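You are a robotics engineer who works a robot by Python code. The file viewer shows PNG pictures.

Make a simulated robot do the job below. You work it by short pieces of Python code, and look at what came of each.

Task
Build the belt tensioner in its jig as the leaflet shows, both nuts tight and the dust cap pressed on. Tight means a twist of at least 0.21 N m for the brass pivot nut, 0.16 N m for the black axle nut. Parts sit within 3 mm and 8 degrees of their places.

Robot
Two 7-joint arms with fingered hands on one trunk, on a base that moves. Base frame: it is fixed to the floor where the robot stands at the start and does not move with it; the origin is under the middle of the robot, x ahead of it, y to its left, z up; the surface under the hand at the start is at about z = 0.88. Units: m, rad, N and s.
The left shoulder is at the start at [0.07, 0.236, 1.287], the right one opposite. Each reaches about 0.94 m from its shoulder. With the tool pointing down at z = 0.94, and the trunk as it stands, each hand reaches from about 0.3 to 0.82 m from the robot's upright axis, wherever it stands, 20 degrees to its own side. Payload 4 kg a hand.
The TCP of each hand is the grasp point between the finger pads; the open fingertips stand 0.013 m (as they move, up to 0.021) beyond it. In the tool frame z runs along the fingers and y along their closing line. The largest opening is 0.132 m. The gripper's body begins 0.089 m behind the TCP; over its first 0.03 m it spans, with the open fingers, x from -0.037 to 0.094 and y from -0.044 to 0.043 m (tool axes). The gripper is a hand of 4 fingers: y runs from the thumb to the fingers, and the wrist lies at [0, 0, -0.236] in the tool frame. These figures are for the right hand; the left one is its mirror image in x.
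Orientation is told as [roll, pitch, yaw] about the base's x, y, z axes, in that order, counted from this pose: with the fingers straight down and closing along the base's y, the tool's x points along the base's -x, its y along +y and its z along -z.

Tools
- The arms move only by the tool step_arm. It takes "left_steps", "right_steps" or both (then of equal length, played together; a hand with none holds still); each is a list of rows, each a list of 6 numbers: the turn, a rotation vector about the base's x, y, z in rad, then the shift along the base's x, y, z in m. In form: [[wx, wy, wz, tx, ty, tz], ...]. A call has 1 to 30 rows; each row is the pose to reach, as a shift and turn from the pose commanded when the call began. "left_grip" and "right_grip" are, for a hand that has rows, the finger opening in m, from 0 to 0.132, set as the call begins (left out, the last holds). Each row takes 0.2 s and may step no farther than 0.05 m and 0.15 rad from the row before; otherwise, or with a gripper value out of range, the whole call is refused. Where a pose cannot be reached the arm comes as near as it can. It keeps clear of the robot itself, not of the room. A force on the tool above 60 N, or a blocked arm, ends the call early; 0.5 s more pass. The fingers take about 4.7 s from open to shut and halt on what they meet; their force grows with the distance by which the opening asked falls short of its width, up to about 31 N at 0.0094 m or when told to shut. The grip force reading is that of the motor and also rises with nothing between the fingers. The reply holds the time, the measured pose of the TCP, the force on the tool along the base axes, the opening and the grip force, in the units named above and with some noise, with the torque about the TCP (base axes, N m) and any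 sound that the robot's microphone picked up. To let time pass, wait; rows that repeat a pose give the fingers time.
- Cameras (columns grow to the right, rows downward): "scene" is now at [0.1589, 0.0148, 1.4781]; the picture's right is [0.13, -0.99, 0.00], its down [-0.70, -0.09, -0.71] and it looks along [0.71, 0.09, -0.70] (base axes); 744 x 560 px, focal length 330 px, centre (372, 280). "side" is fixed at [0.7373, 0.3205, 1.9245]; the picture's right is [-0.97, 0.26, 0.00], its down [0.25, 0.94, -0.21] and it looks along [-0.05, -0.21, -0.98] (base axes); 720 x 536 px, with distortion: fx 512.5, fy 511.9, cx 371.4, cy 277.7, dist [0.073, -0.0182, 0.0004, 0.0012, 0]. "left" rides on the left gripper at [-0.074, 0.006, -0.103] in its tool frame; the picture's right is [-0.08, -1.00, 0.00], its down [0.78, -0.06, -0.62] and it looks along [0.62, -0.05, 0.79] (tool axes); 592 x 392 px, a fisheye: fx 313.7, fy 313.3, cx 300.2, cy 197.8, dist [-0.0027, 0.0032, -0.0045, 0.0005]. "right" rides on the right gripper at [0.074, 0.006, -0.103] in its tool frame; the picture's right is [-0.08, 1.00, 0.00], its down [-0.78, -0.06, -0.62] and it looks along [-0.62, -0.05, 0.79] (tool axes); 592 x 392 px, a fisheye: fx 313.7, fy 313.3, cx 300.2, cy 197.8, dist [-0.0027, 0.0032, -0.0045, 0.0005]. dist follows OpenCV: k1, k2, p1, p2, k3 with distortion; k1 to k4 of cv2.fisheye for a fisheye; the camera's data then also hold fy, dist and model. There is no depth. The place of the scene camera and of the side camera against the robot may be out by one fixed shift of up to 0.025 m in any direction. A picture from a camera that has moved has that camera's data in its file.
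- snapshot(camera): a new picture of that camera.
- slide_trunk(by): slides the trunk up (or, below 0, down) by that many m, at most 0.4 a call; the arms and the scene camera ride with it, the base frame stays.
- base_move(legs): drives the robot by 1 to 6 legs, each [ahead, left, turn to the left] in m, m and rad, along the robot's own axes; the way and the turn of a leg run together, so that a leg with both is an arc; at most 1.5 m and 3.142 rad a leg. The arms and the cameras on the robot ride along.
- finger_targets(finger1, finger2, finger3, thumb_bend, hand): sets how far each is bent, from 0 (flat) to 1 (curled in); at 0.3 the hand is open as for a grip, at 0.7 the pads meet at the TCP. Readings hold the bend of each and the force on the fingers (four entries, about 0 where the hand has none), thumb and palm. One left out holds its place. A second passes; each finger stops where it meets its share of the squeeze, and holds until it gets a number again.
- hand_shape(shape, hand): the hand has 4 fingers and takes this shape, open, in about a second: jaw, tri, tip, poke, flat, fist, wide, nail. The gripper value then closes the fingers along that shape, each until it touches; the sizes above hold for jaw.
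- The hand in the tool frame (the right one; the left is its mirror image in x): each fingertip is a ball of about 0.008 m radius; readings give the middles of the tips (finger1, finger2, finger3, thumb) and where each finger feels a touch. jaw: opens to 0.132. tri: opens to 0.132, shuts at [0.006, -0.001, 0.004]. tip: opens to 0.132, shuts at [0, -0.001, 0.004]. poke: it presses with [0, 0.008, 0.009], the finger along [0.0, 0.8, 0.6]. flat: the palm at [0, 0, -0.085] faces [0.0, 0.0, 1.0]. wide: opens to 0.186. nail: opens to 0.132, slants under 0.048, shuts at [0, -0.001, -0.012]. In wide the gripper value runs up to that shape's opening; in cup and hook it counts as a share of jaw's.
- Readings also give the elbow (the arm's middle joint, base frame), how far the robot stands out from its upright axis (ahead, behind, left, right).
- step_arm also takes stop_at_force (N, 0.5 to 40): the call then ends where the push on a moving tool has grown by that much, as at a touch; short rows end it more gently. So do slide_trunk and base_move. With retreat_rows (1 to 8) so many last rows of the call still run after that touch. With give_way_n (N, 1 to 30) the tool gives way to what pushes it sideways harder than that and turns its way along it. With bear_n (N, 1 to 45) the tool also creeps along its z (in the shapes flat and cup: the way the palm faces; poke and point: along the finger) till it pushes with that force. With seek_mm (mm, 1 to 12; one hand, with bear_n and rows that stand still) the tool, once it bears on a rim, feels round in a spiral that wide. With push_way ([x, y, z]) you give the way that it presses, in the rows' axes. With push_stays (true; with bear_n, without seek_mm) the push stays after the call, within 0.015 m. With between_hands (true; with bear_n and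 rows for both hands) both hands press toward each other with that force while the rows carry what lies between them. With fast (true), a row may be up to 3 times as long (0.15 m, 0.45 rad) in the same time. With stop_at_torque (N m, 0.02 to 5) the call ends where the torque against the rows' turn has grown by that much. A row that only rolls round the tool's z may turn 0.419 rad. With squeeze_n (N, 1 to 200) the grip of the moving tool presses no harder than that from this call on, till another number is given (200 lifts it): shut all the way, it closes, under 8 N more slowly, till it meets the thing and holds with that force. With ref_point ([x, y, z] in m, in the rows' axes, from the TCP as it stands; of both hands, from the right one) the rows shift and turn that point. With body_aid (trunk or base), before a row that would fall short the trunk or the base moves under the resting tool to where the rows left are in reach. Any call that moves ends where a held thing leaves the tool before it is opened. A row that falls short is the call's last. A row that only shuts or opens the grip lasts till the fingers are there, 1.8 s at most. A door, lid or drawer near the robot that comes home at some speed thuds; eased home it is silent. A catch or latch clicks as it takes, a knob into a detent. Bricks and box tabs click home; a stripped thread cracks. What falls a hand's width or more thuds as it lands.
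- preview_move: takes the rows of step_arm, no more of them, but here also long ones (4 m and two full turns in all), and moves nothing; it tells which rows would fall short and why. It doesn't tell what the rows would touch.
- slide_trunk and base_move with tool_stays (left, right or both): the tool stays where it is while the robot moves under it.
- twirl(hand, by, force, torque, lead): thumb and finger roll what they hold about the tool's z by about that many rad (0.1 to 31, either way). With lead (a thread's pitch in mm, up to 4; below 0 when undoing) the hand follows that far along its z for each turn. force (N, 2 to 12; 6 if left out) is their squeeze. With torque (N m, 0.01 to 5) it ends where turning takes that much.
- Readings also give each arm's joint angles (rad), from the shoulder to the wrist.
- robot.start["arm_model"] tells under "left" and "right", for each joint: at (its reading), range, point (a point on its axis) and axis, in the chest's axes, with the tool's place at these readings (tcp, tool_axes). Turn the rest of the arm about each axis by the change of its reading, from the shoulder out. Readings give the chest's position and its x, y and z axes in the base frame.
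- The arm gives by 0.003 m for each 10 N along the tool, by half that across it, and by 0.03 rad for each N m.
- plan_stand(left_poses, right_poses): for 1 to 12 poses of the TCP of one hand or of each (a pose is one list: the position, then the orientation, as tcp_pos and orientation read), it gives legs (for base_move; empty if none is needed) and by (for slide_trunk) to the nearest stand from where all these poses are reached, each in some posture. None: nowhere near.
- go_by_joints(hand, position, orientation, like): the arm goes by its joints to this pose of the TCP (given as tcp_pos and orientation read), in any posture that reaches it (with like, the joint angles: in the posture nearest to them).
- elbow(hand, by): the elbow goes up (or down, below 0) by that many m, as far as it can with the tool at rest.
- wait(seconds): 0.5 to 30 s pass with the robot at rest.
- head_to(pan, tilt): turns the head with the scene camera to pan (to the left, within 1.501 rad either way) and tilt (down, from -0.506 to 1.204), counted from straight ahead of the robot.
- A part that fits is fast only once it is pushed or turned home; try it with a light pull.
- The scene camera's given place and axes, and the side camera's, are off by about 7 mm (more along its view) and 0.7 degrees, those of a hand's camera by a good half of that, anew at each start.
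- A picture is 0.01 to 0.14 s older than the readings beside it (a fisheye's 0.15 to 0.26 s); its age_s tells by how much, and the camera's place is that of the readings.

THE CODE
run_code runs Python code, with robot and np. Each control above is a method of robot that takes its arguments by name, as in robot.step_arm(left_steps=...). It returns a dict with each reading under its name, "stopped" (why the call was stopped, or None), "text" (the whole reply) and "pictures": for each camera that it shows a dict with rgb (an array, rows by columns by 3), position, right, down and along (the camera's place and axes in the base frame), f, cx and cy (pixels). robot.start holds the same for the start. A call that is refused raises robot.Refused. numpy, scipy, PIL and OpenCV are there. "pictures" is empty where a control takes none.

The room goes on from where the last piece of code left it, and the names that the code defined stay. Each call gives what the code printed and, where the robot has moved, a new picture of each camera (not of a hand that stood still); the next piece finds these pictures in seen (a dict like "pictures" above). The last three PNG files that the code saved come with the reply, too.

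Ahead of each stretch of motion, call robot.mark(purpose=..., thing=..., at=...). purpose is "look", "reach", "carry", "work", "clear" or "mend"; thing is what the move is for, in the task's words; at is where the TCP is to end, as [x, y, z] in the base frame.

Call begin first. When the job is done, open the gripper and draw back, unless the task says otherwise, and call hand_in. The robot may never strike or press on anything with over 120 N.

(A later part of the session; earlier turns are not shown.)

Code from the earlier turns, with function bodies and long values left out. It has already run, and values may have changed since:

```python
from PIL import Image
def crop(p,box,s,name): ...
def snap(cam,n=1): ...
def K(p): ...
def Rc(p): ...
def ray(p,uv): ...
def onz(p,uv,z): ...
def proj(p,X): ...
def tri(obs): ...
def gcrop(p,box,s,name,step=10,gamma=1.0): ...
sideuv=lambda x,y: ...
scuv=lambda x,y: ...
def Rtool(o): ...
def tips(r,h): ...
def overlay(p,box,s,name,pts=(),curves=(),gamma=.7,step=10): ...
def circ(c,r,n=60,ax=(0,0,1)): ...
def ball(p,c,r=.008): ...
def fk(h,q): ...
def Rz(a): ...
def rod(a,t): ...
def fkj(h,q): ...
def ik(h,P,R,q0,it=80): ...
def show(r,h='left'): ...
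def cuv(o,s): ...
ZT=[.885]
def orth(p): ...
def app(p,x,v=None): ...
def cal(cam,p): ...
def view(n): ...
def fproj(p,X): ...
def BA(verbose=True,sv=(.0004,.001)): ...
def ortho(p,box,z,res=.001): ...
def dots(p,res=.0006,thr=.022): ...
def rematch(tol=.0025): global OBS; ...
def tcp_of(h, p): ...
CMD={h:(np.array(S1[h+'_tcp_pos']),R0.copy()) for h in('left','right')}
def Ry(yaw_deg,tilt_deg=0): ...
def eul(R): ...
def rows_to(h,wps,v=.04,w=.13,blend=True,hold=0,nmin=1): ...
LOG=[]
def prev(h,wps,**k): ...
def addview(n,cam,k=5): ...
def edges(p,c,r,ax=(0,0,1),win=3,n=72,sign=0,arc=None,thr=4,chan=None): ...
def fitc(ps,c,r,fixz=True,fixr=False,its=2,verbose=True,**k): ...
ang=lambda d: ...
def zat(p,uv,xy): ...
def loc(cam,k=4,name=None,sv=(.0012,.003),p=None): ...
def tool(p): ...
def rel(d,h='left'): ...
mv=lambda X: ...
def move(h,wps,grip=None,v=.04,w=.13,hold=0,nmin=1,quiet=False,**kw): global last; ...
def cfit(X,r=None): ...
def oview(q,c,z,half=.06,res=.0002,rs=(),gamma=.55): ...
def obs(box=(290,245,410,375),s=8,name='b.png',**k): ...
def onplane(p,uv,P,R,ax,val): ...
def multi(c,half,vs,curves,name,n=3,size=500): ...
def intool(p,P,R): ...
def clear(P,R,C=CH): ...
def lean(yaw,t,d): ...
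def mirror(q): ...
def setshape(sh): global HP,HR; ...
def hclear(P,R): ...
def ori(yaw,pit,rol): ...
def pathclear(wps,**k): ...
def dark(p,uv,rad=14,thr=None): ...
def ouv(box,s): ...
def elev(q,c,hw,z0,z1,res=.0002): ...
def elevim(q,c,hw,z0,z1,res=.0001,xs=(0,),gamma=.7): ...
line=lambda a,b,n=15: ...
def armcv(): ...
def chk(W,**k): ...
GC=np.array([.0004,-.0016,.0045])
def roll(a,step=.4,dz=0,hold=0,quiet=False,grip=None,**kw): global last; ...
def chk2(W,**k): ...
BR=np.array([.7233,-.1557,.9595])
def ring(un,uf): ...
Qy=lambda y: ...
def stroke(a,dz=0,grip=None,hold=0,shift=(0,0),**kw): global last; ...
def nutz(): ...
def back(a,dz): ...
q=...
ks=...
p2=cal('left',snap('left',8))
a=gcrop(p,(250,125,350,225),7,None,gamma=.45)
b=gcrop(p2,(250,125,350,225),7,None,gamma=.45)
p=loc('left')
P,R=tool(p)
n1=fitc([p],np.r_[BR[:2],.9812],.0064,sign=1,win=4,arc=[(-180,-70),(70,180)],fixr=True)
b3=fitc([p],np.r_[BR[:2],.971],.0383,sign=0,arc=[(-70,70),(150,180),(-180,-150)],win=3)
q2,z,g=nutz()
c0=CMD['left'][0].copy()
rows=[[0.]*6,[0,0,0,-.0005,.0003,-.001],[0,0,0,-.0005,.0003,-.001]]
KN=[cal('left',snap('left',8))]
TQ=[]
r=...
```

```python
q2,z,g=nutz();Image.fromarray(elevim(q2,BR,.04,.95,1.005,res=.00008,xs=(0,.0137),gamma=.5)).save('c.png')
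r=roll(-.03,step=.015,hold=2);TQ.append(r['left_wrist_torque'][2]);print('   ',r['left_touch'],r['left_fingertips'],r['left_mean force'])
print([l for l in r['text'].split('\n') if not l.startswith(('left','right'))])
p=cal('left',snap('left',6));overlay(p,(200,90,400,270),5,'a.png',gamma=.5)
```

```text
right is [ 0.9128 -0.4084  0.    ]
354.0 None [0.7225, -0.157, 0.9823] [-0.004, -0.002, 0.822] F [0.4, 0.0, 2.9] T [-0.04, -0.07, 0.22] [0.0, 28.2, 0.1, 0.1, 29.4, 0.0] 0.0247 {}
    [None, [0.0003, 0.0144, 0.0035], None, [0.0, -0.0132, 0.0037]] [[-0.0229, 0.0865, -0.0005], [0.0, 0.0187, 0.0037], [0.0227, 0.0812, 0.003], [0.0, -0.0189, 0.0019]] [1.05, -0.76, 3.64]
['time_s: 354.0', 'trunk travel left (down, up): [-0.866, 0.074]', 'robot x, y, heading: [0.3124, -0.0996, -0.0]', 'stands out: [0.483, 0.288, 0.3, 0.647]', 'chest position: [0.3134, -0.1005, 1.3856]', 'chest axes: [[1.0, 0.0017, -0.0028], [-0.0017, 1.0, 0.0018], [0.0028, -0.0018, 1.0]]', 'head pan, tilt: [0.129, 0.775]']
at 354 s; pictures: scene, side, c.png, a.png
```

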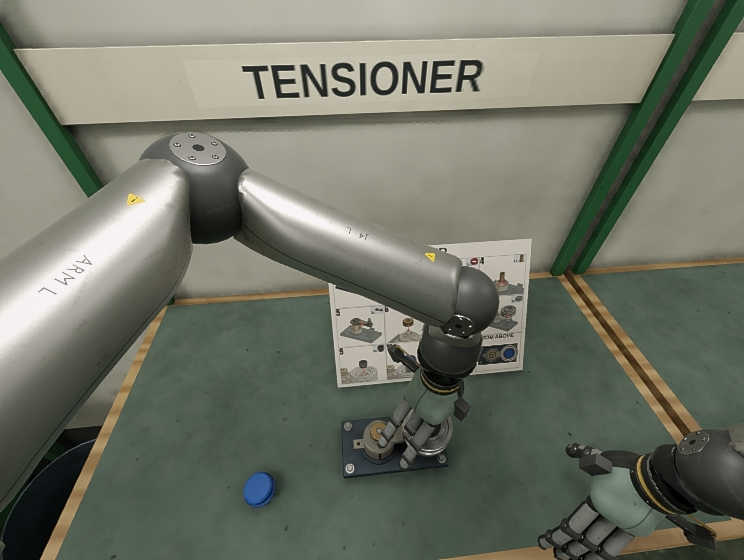

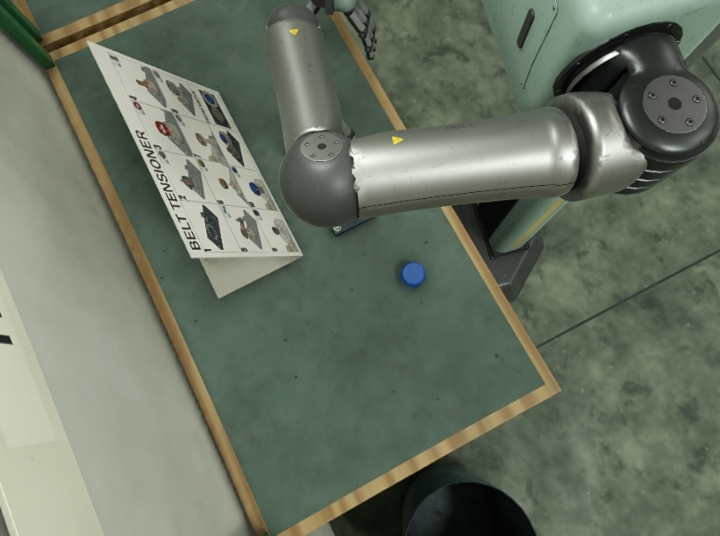

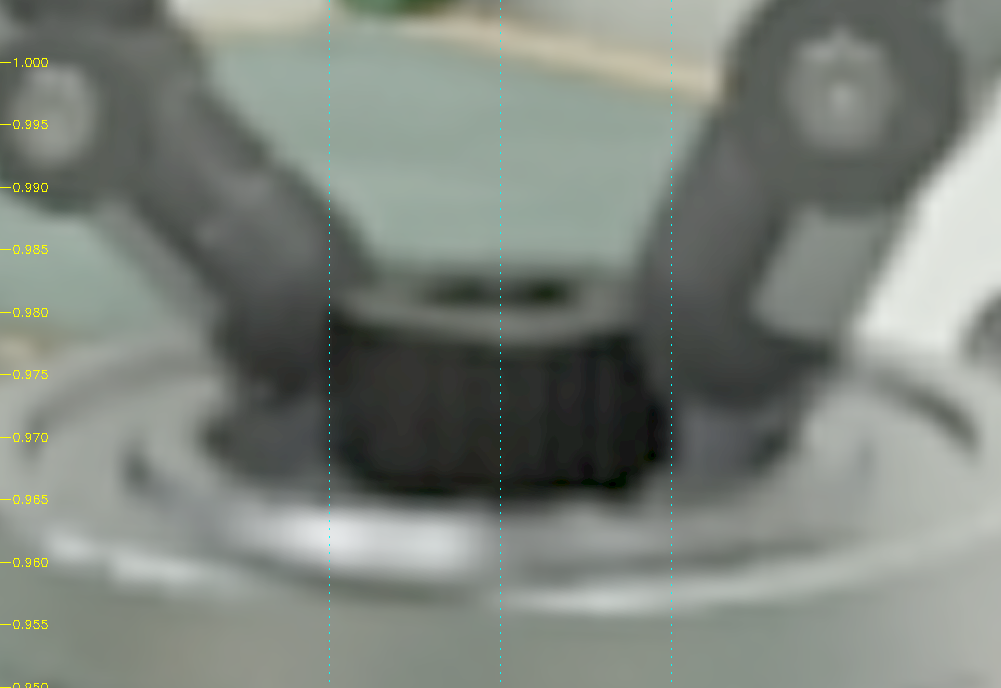

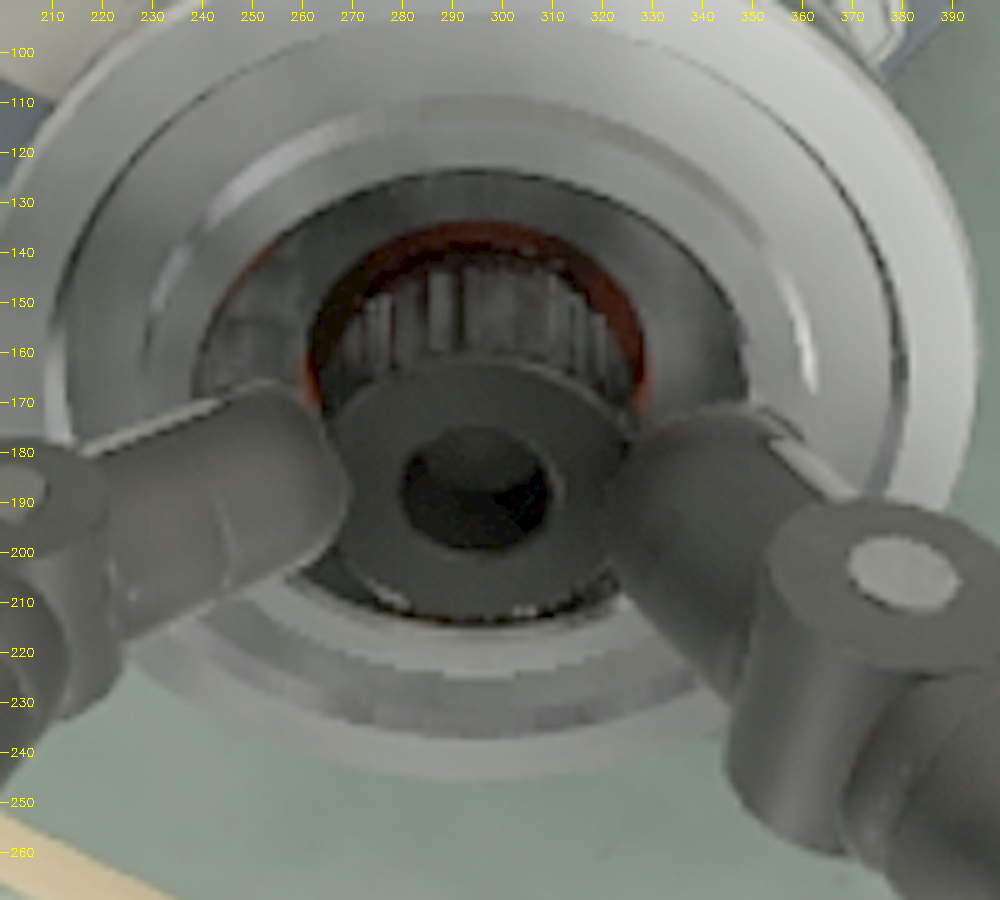

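```python
ct=fitc([view(n) for n in ('l11','l12','l1','l4')],[.6034,.128,.9075],.021,fixz=False,sign=-1,win=2,chan=(0,0,1))
Image.fromarray(np.concatenate([elevim(view(n),ct[:3],.033,.865,.925,res=.0001,xs=(0,.0235,.027),gamma=.5) for n in ('l11','l12')],1)).save('a.png')
setshape('jaw')
Q=ori(80,0,-1.8);G=np.r_[ct[:2],.901]-Q@GC+[.0015,.0015,0];print(G)
c0=CMD['left'][0].copy()
W=[(np.r_[c0[:2],1.015],None),([.67,-.01,1.0],Ry(62)),([.618,.105,.955],Ry(76)),(G+[0,0,.025],Q),(G,Q)]
setshape('wjaw');chk(W);prev('left',W)
```

```text
circle [0.6042 0.128  0.9086 0.0208] n 239 med px 0.17
right is [-0.9892 -0.1464  0.    ]
right is [-0.9675 -0.2529  0.    ]
[0.6043 0.1301 0.9055]
11 leaflet 0.121 panel 0.363
11 every row is in reach
left fingertips at the last pose, as now bent (base frame): [[0.523, 0.166, 0.908], [0.585, 0.132, 0.902], [0.521, 0.12, 0.905], [0.622, 0.126, 0.903]]
at 354 s; pictures: scene, side, a.png
```

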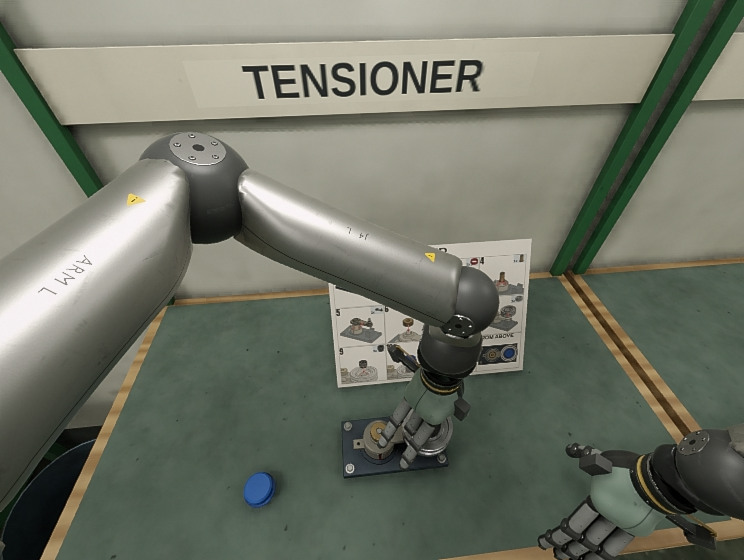

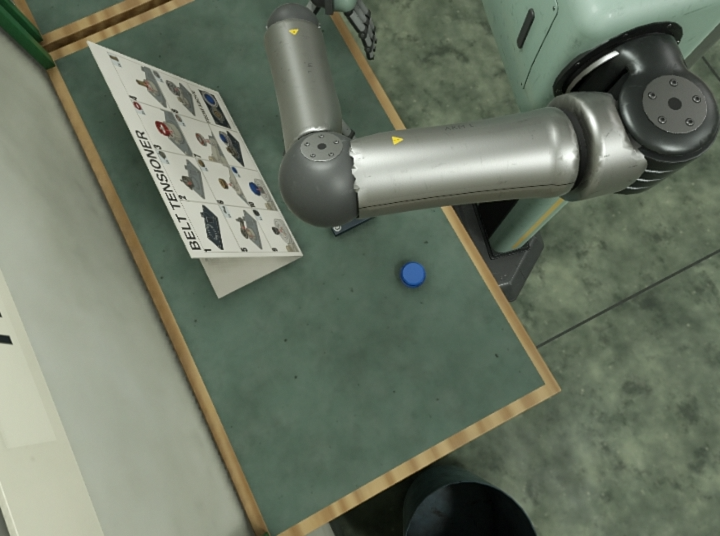

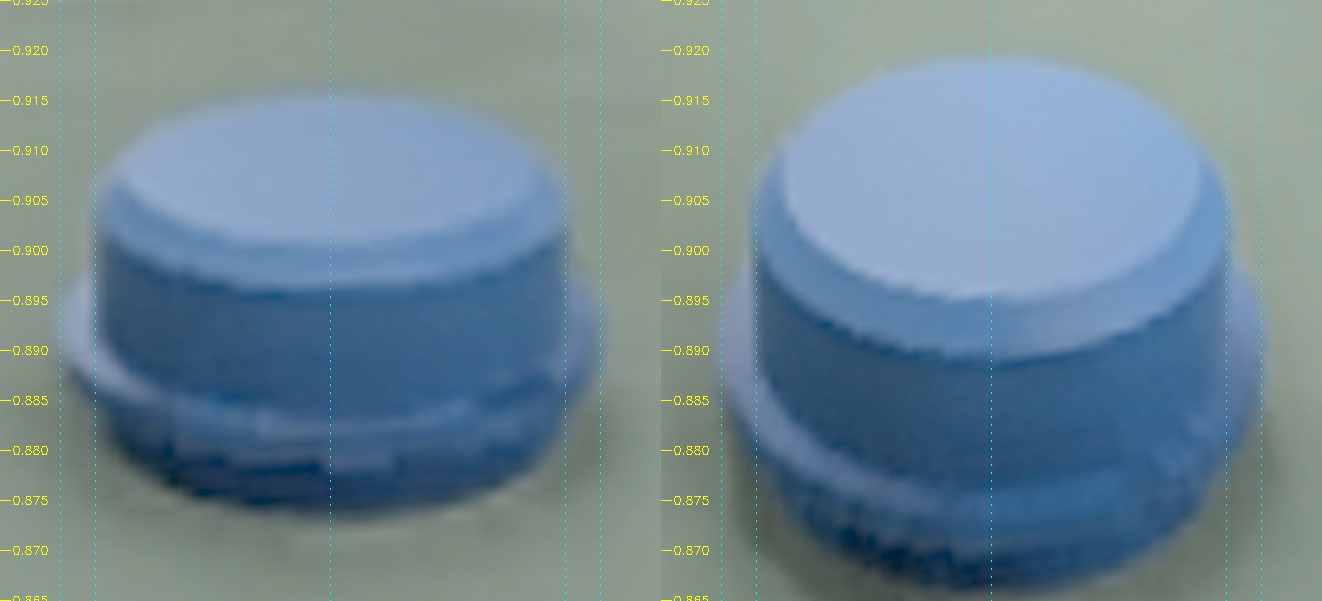

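```python
CP=np.array([.6042,.128,.9086])
G=np.r_[CP[:2],.900]-Q@GC+[.0015,.0015,0]
robot.mark(purpose='clear',thing='black axle nut',at=[.723,-.155,1.015])
r=move('left',[(c0,None)],grip=.036,nmin=1,quiet=True)
robot.mark(purpose='reach',thing='dust cap',at=[.604,.130,.905])
W=[(np.r_[c0[:2],1.012],None),([.67,-.01,1.0],Ry(62)),([.618,.105,.955],Ry(76)),(G+[0,0,.032],Q)]
r=move('left',W,grip=.08,v=.035,quiet=True)
r=robot.hand_shape(shape='jaw',hand='left');last=r;show(r)
p=loc('left',name='l18');P,R=tool(p);print(P,eul(R),P+R@GC)
ct=fitc([p],CP,.0208,sign=0,win=4)
overlay(p,(200,60,400,240),5,'a.png',curves=[circ(ct[:3],.0208,48),circ(ct[:3]-[0,0,.015],.027,48)])
pr=loc('right',name='r5')
Image.fromarray(elevim(pr,BR,.055,.915,.995,xs=(0,.045,.0137))).save('b.png')
```

```text
t 359.5 stopped: None
   tcp_pos [0.604, 0.1295, 0.9352]
   orientation [0.035, 0.0, 1.398]
   contact_force [0.2, 0.0, -0.1]
   wrist_torque [0.01, 0.0, -0.01]
   finger_gap 0.1308
   gripper_force 0.1
   finger forces [0.0, 0.0, 0.0, 0.1, 0.0, 0.0]
   fingertips [[-0.0222, 0.0727, 0.0069], [0.0004, 0.0736, 0.0063], [0.0231, 0.0751, 0.0052], [-0.0003, -0.0734, 0.0046]]
   joint angles [1.559, 0.869, -2.173, 2.377, -1.138, -0.401, -0.328]
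left dots 15 of 15 off [-0.0006 -0.0007 -0.0002  0.0005 -0.0009 -0.0001] err 0.22
[0.6027 0.129  0.9362] [0.0358 0.     1.3972] [0.6041 0.1284 0.9316]
circle [0.6039 0.1275 0.9086 0.021 ] n 61 med px 0.37
right dots 17 of 19 off [0.0002 0.0005 0.0002 0.0012 0.0005 0.0001] err 0.22
right is [ 0.9122 -0.4097  0.    ]
at 360 s; pictures: scene, left, side, a.png, b.png
```

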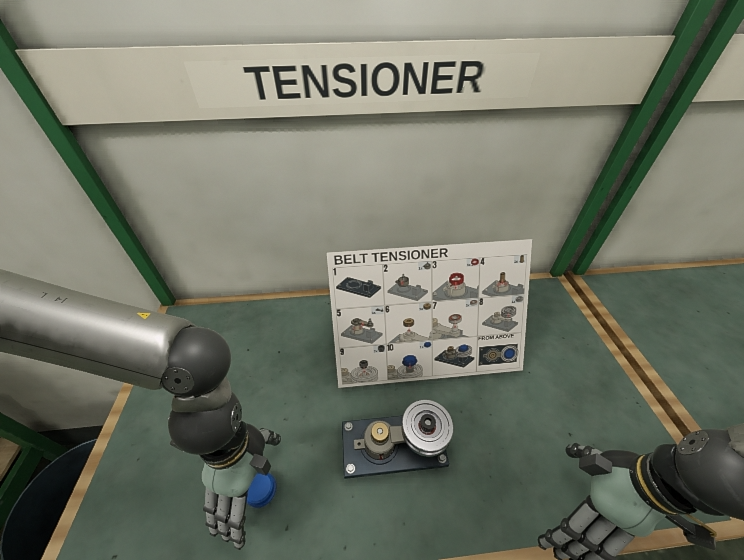

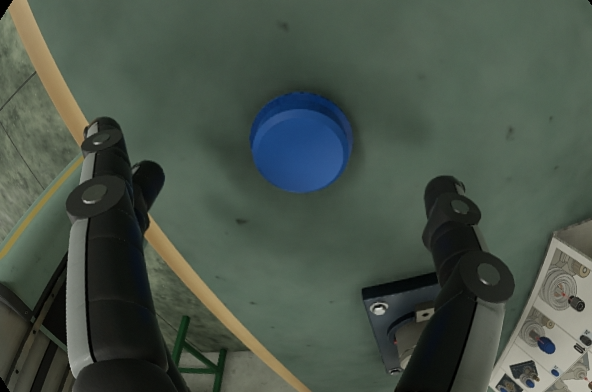

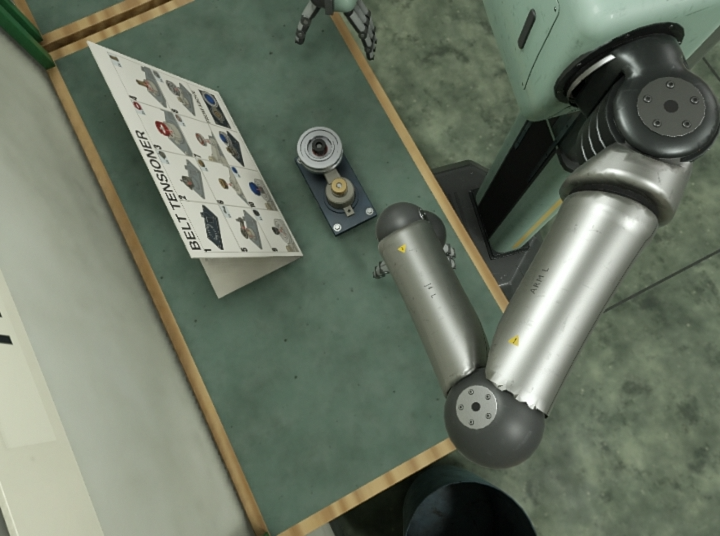

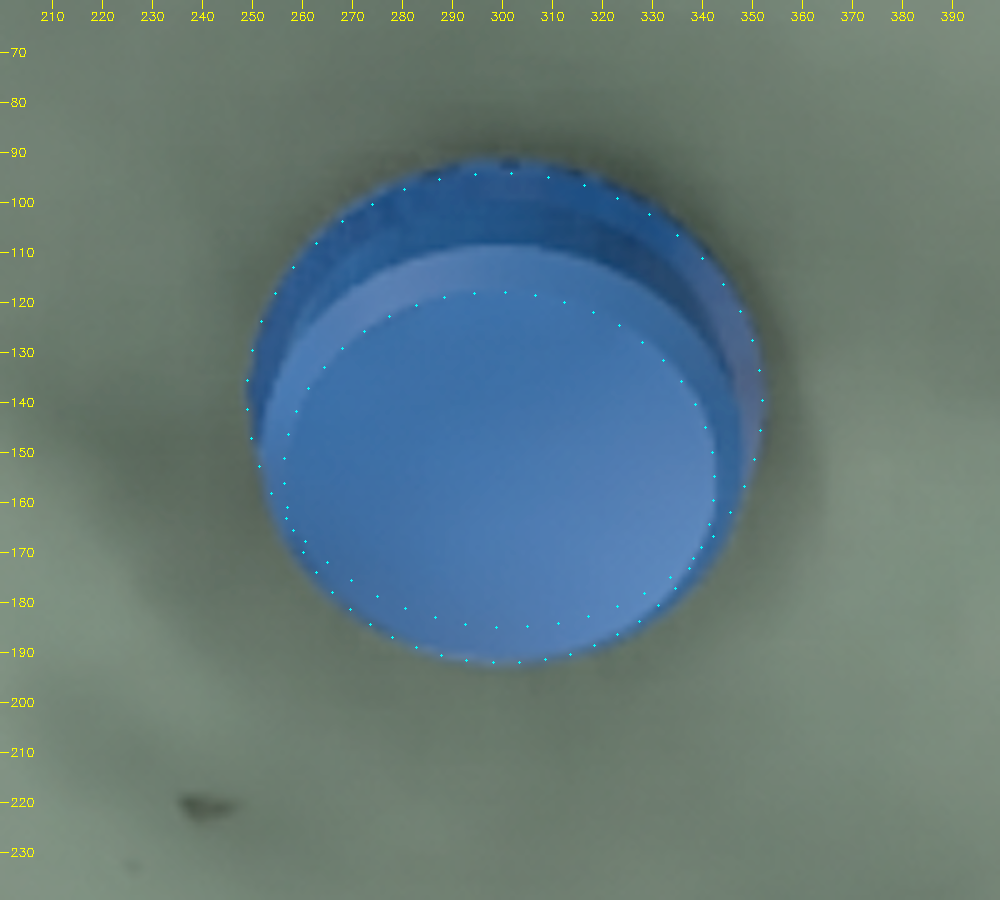

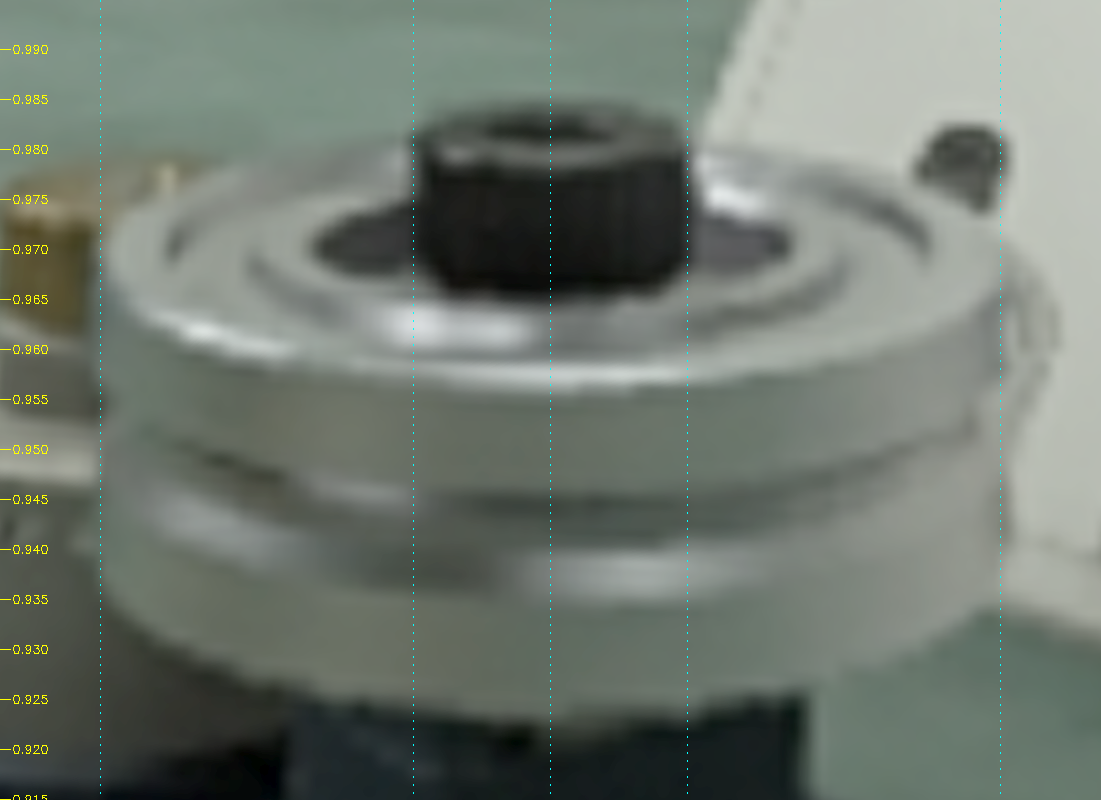

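```python
c0=CMD['left'][0].copy()
r=move('left',[(np.r_[c0[:2]+[-.0002,-.0007],.9048],None)],grip=.066,v=.005,hold=2,quiet=True)
p=loc('left');P,R=tool(p);print(r['left_tcp_pos'],r['left_finger_gap'],P,eul(R),P+R@GC)
ct=fitc([p],ct[:3],.0208,sign=0,win=4)
e=ct[:2]-(P+R@GC)[:2];print(e)
if np.linalg.norm(e)<.002 and abs(P[2]-.9046)<.0013:
    r=move('left',[(CMD['left'][0],None)],grip=0.0,nmin=1,hold=2)
    pg=loc('left',name='l19');Pg,Rg=tool(pg);print(Pg,eul(Rg))
    ctg=fitc([pg],ct[:3],.0208,sign=0,win=4)[:3];cbg=np.r_[ctg[:2],ZT[0]]
    overlay(pg,(200,100,400,280),5,'a.png',curves=[circ(ctg,.0208,48),circ(ctg-[0,0,.0033],.0235,48),circ(ctg-[0,0,.018],.027,48)])
```

```text
left dots 14 of 15 off [-0.0007  0.0005 -0.001  -0.0011  0.0009  0.0015] err 0.28
[0.6043, 0.1279, 0.9048] 0.064 [0.6024 0.1286 0.9045] [ 0.0358 -0.0006  1.398 ] [0.6038 0.1279 0.8999]
circle [0.6042 0.1278 0.9086 0.0208] n 60 med px 0.21
[ 0.0005 -0.0001]
t 364.6 stopped: None
   tcp_pos [0.6043, 0.1279, 0.9048]
   orientation [0.035, -0.002, 1.398]
   contact_force [-0.4, 0.2, 0.1]
   wrist_torque [0.0, 0.02, 0.03]
   finger_gap 0.035
   gripper_force 21.2
   finger forces [6.2, 6.6, 6.5, 0.0, 19.9, 0.0]
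   fingertips [[-0.0227, 0.0164, 0.0053], [-0.0008, 0.0274, 0.0051], [0.023, 0.0168, 0.0056], [-0.0006, -0.0309, 0.0029]]
   joint angles [1.477, 0.85, -2.189, 2.302, -1.077, -0.459, -0.396]
  * left_mean force [-0.01, 0.05, 0.16]
  * left_touch [[-0.0185, 0.0128, 0.005], [-0.0008, 0.0213, 0.0046], [0.0181, 0.0145, 0.0043], [-0.0009, -0.0244, 0.0033]]
  * left joints allow a turn about the tool's z of [2.618, -3.316]
   cmd [0.6041 0.1294 0.9048] [0.0314 0.     1.3963]
left dots 11 of 12 off [-0.0006  0.0004 -0.0007 -0.0017  0.0005  0.0018] err 0.38
[0.6026 0.1285 0.9047] [ 0.0363 -0.0012  1.3976]
circle [0.6049 0.1273 0.9086 0.0209] n 62 med px 0.19
at 365 s; pictures: scene, left, side, a.png
```

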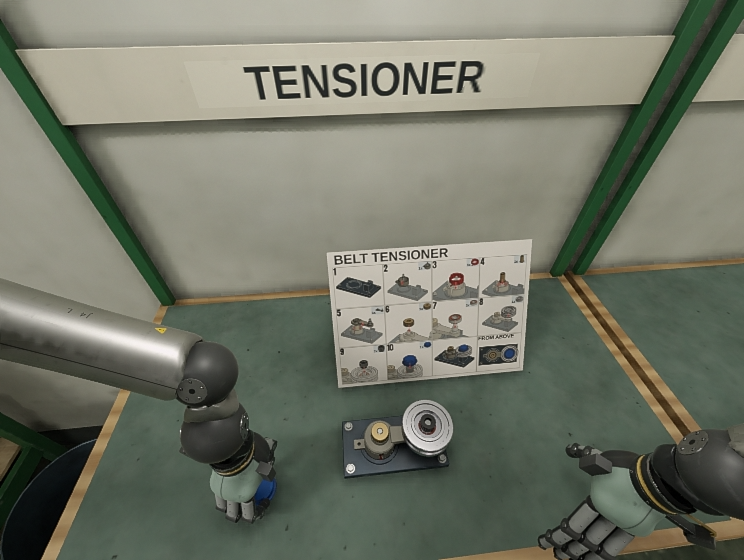

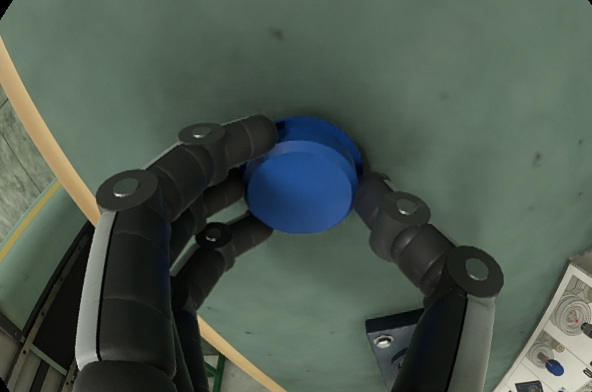

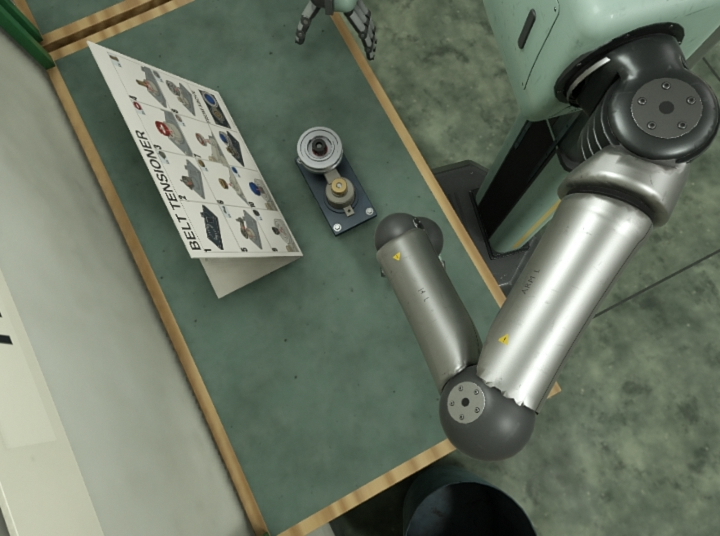

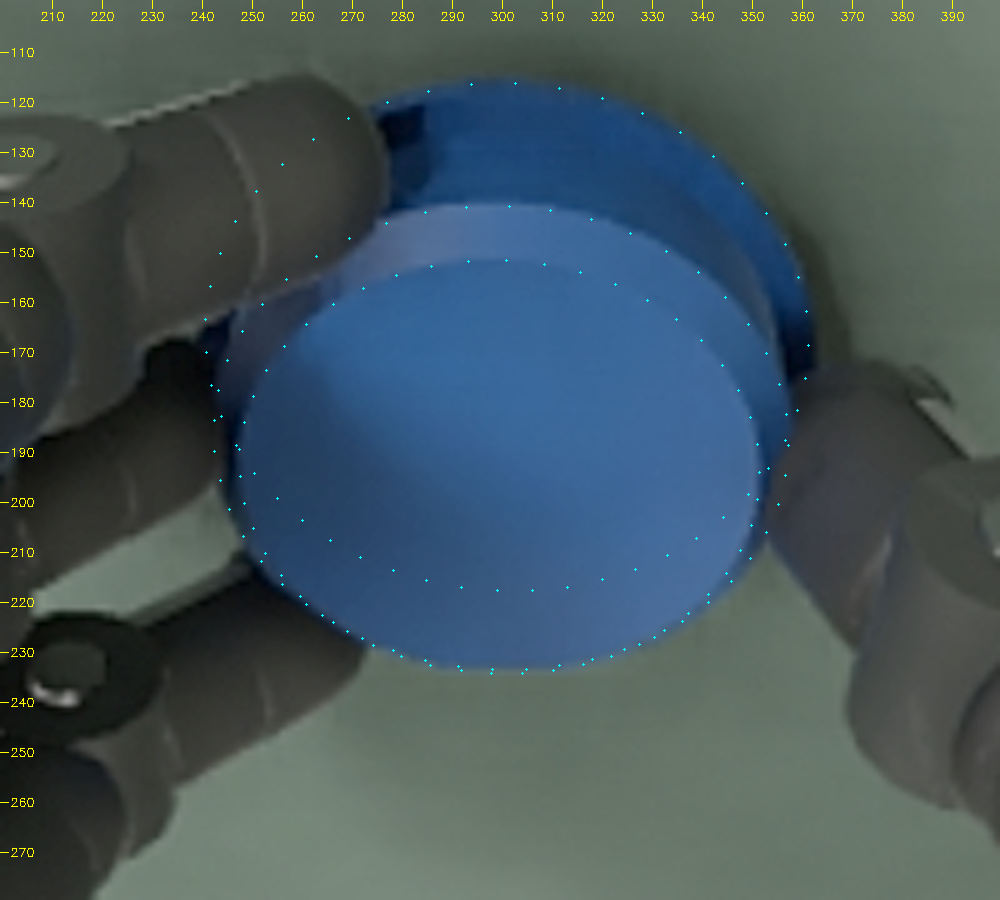

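```python
robot.mark(purpose='carry',thing='dust cap',at=[.722,-.153,.985])
Qy=lambda y:Rtool([.034,-.003,np.radians(y)])
Q=Qy(68)
d=(cbg-Pg)@Rg@Q.T;print(d)
G=np.r_[.723,-.1562,.976]-d+[.0018,.0018,0];print(G)
c0=CMD['left'][0].copy()
W=[(c0+[.002,-.004,.022],None),([.625,.09,.965],Qy(78)),([.68,-.03,1.012],Qy(72)),(np.r_[G[:2]+[-.003,.01],1.018],Q),(np.r_[G[:2],1.012],Q)]
setshape('jaw');chk(W);prev('left',W+[(G,Q)])
r=move('left',W,v=.028,quiet=True)
r=move('left',[(G,Q)],v=.005,hold=2,stop_at_force=5)
p=loc('left');P,R=tool(p);pr=loc('right');print(P,eul(R),mv(ctg),mv(cbg))
c1=fitc([p],mv(ctg),.0208,sign=0,win=3)
b3=fitc([p],np.r_[BR[:2],.971],.0383,sign=0,arc=[(-60,60)],win=3,fixr=True)
cs=[mv(circ(ctg,.0208,48)),mv(circ(ctg-[0,0,.018],.027,48)),circ(b3[:3],.0383,72),circ(b3[:3],.0287,72),circ(b3[:3]-[0,0,.0015],.045,72)]
overlay(p,(180,30,420,270),4.5,'a.png',curves=cs)
Image.fromarray(elevim(pr,BR,.055,.935,1.015,res=.0001,xs=(0,.0235,.027,.045))).save('b.png')
```

```text
[ 0.0021 -0.0017 -0.0212]
[ 0.7227 -0.1527  0.9972]
10 leaflet 0.144 panel 0.383
11 every row is in reach
left fingertips at the last pose, as now bent (base frame): [[0.715, -0.126, 0.992], [0.696, -0.143, 0.993], [0.698, -0.169, 0.992], [0.751, -0.165, 0.993]]
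t 370.0 stopped: None
   tcp_pos [0.7232, -0.1551, 0.9964]
   orientation [0.036, 0.005, 1.197]
   contact_force [0.2, 0.3, 0.0]
   wrist_torque [0.0, 0.03, -0.02]
   finger_gap 0.035
   gripper_force 21.8
   finger forces [6.2, 6.8, 6.4, 0.0, 19.8, 0.0]
   fingertips [[-0.0227, 0.0164, 0.0053], [-0.0008, 0.0274, 0.0051], [0.023, 0.0168, 0.0056], [-0.0006, -0.0309, 0.0029]]
   joint angles [1.688, 0.002, -1.941, 1.74, -1.19, 0.087, -0.222]
  * left_mean force [-0.36, -0.2, -0.37]
  * left_touch [[-0.0187, 0.0134, 0.0055], [-0.0006, 0.022, 0.0045], [0.0179, 0.0143, 0.0049], [-0.001, -0.0249, 0.0023]]
  * left joints allow a turn about the tool's z of [3.142, -3.316]
   cmd [ 0.7227 -0.1527  0.9972] [ 0.034  -0.003   1.1868]
left dots 16 of 16 off [ 0.0003 -0.0016  0.0008  0.0003  0.0009  0.0013] err 0.26
right dots 16 of 19 off [0.0014 0.0005 0.0006 0.0014 0.001  0.0008] err 0.16
[ 0.7216 -0.1554  0.9973] [0.0364 0.0033 1.1937] [ 0.7237 -0.157   1.0012] [ 0.7236 -0.1571  0.9761]
circle [ 0.7238 -0.1569  1.0012  0.0208] n 51 med px 0.19
circle [ 0.7229 -0.1574  0.971   0.0383] n 22 med px 0.12
right is [ 0.9124 -0.4093  0.    ]
at 370 s; pictures: scene, left, side, a.png, b.png
```

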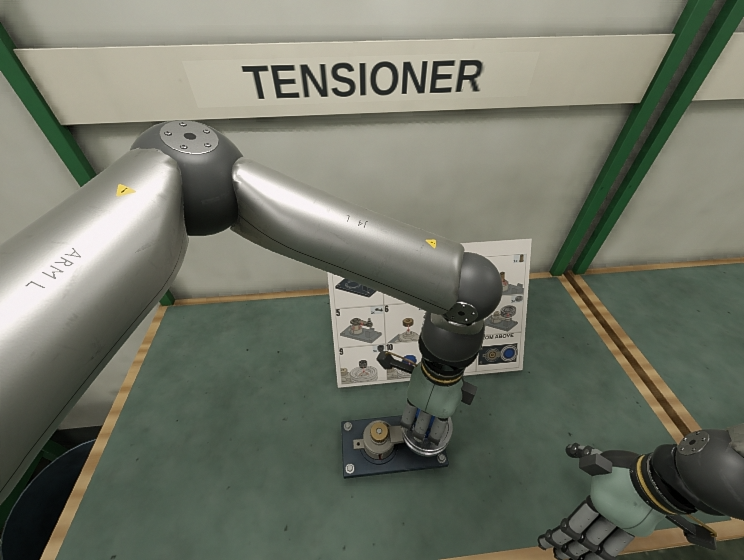

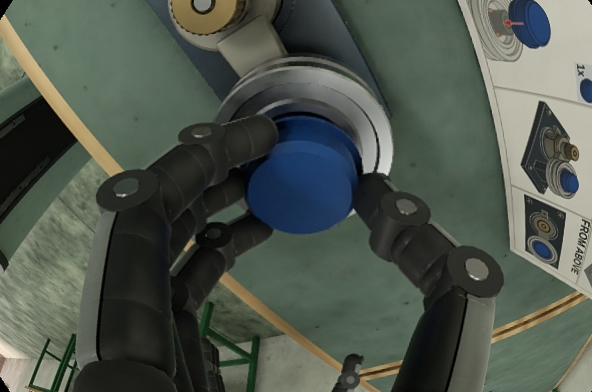

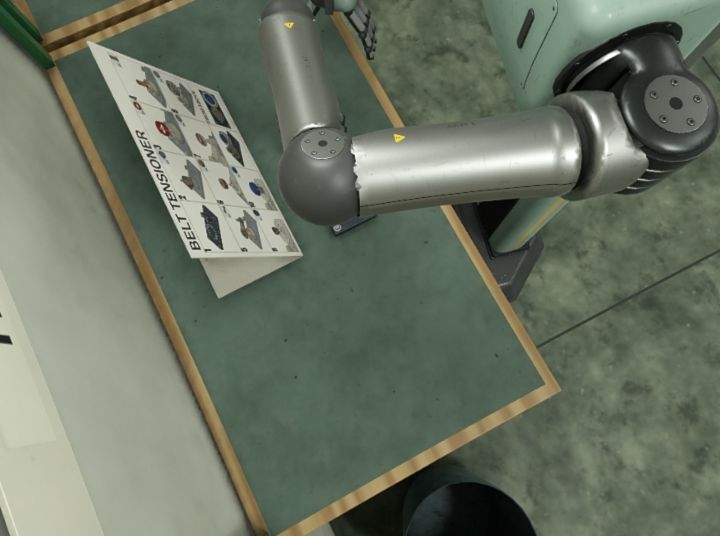

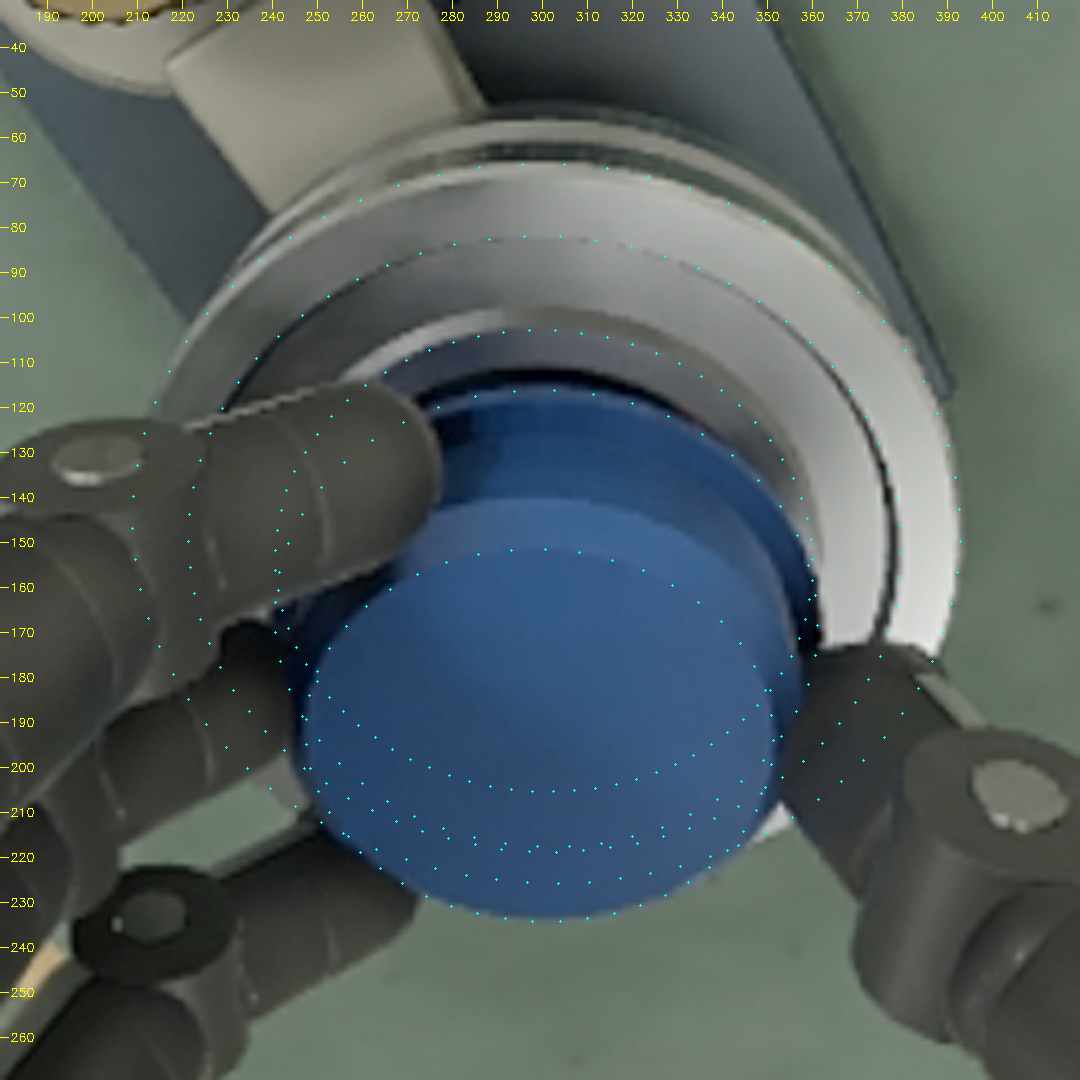

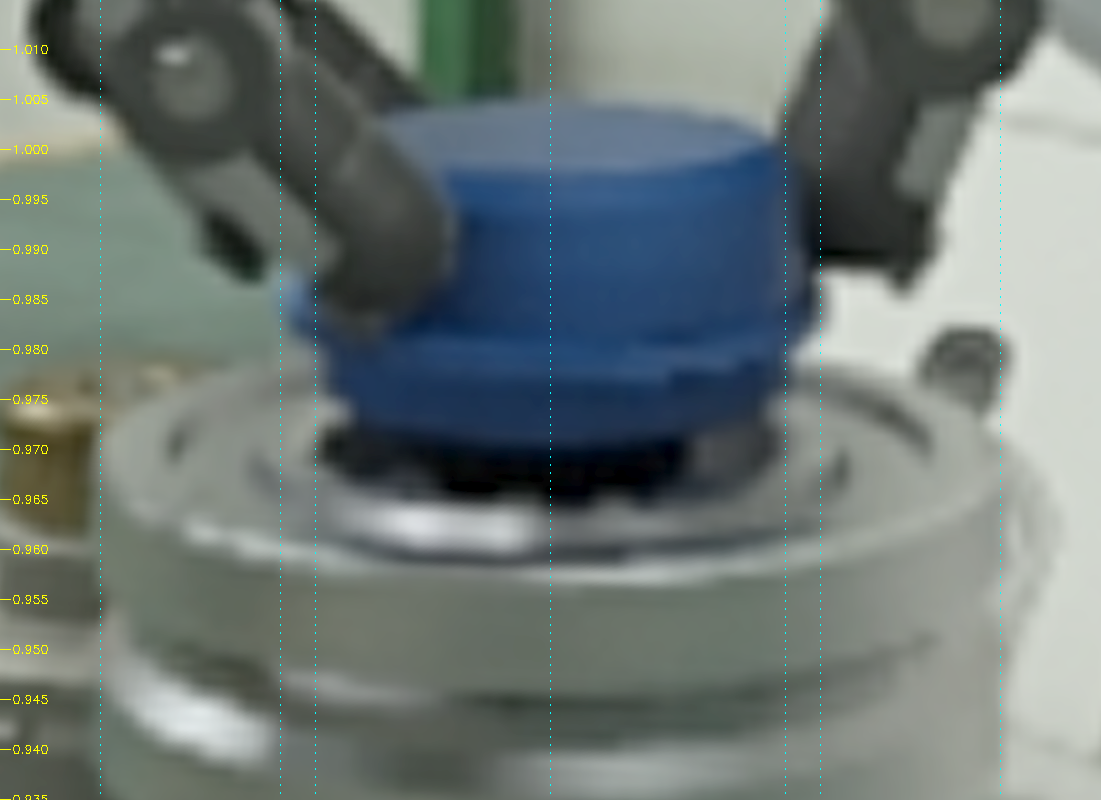

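```python
c0=CMD['left'][0].copy();Qc=CMD['left'][1]
r=move('left',[(c0+[-.0005,-.0001,-.002],None),(c0+[-.0005,-.0001,-.015],None)],v=.002,hold=2,stop_at_force=6)
cxy=c0[:2]+[-.0005,-.0001]
def capchk():
    global p,P,R,pr
    p=loc('left');P,R=tool(p);pr=loc('right');print(P,eul(R),'cap top',mv(ctg))
    c1=fitc([p],mv(ctg),.0208,sign=0,win=3)
    b3=fitc([p],np.r_[.7229,-.157,.971],.0383,sign=0,arc=[(-60,60)],win=3,fixr=True)
    cs=[mv(circ(ctg,.0208,48)),mv(circ(ctg-[0,0,.018],.027,48)),circ(b3[:3],.0383,72)]
    overlay(p,(180,30,420,270),4.5,'a.png',curves=cs)
    Image.fromarray(elevim(pr,BR,.055,.935,1.015,res=.0001,xs=(0,.0235,.027,.045))).save('b.png')
capchk()
```

```text
t 372.4 stopped: stopped in row 9 (left hand): the force on the tool changed by as much as was asked; the commanded pose now lies on the row's line, as far along as the tool got
   tcp_pos [0.7199, -0.1545, 0.9869]
   orientation [0.036, 0.005, 1.197]
   contact_force [-0.6, 0.7, 1.6]
   wrist_torque [0.0, 0.0, -0.02]
   finger_gap 0.0342
   gripper_force 30.8
   finger forces [9.5, 9.5, 9.4, 0.0, 28.5, 0.0]
   fingertips [[-0.0233, 0.0166, 0.0045], [-0.0008, 0.0274, 0.0051], [0.023, 0.0168, 0.0056], [-0.0006, -0.0309, 0.0029]]
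   joint angles [1.669, -0.003, -1.955, 1.728, -1.18, 0.072, -0.229]
  * left_touch [[-0.0179, 0.0129, 0.0044], [0.0004, 0.023, 0.0045], [0.0194, 0.0141, 0.0046], [-0.0001, -0.0254, 0.0024]]
  * left joints allow a turn about the tool's z of [2.967, -3.316]
   cmd [ 0.7199 -0.1545  0.9869] [0.036 0.005 1.197]
left dots 16 of 16 off [-0.0004 -0.0008  0.0006 -0.0014 -0.0013  0.0011] err 0.27
right dots 17 of 17 off [ 0.0019  0.0003  0.0004  0.0018 -0.0001  0.0005] err 0.21
[ 0.7207 -0.1548  0.9866] [0.0379 0.0048 1.1934] cap top [ 0.7227 -0.1564  0.9904]
circle [ 0.7227 -0.1566  0.9904  0.0209] n 54 med px 0.2
circle [ 0.723  -0.1568  0.971   0.0383] n 24 med px 0.18
right is [ 0.9129 -0.4082  0.    ]
at 372 s; pictures: scene, left, side, a.png, b.png
```

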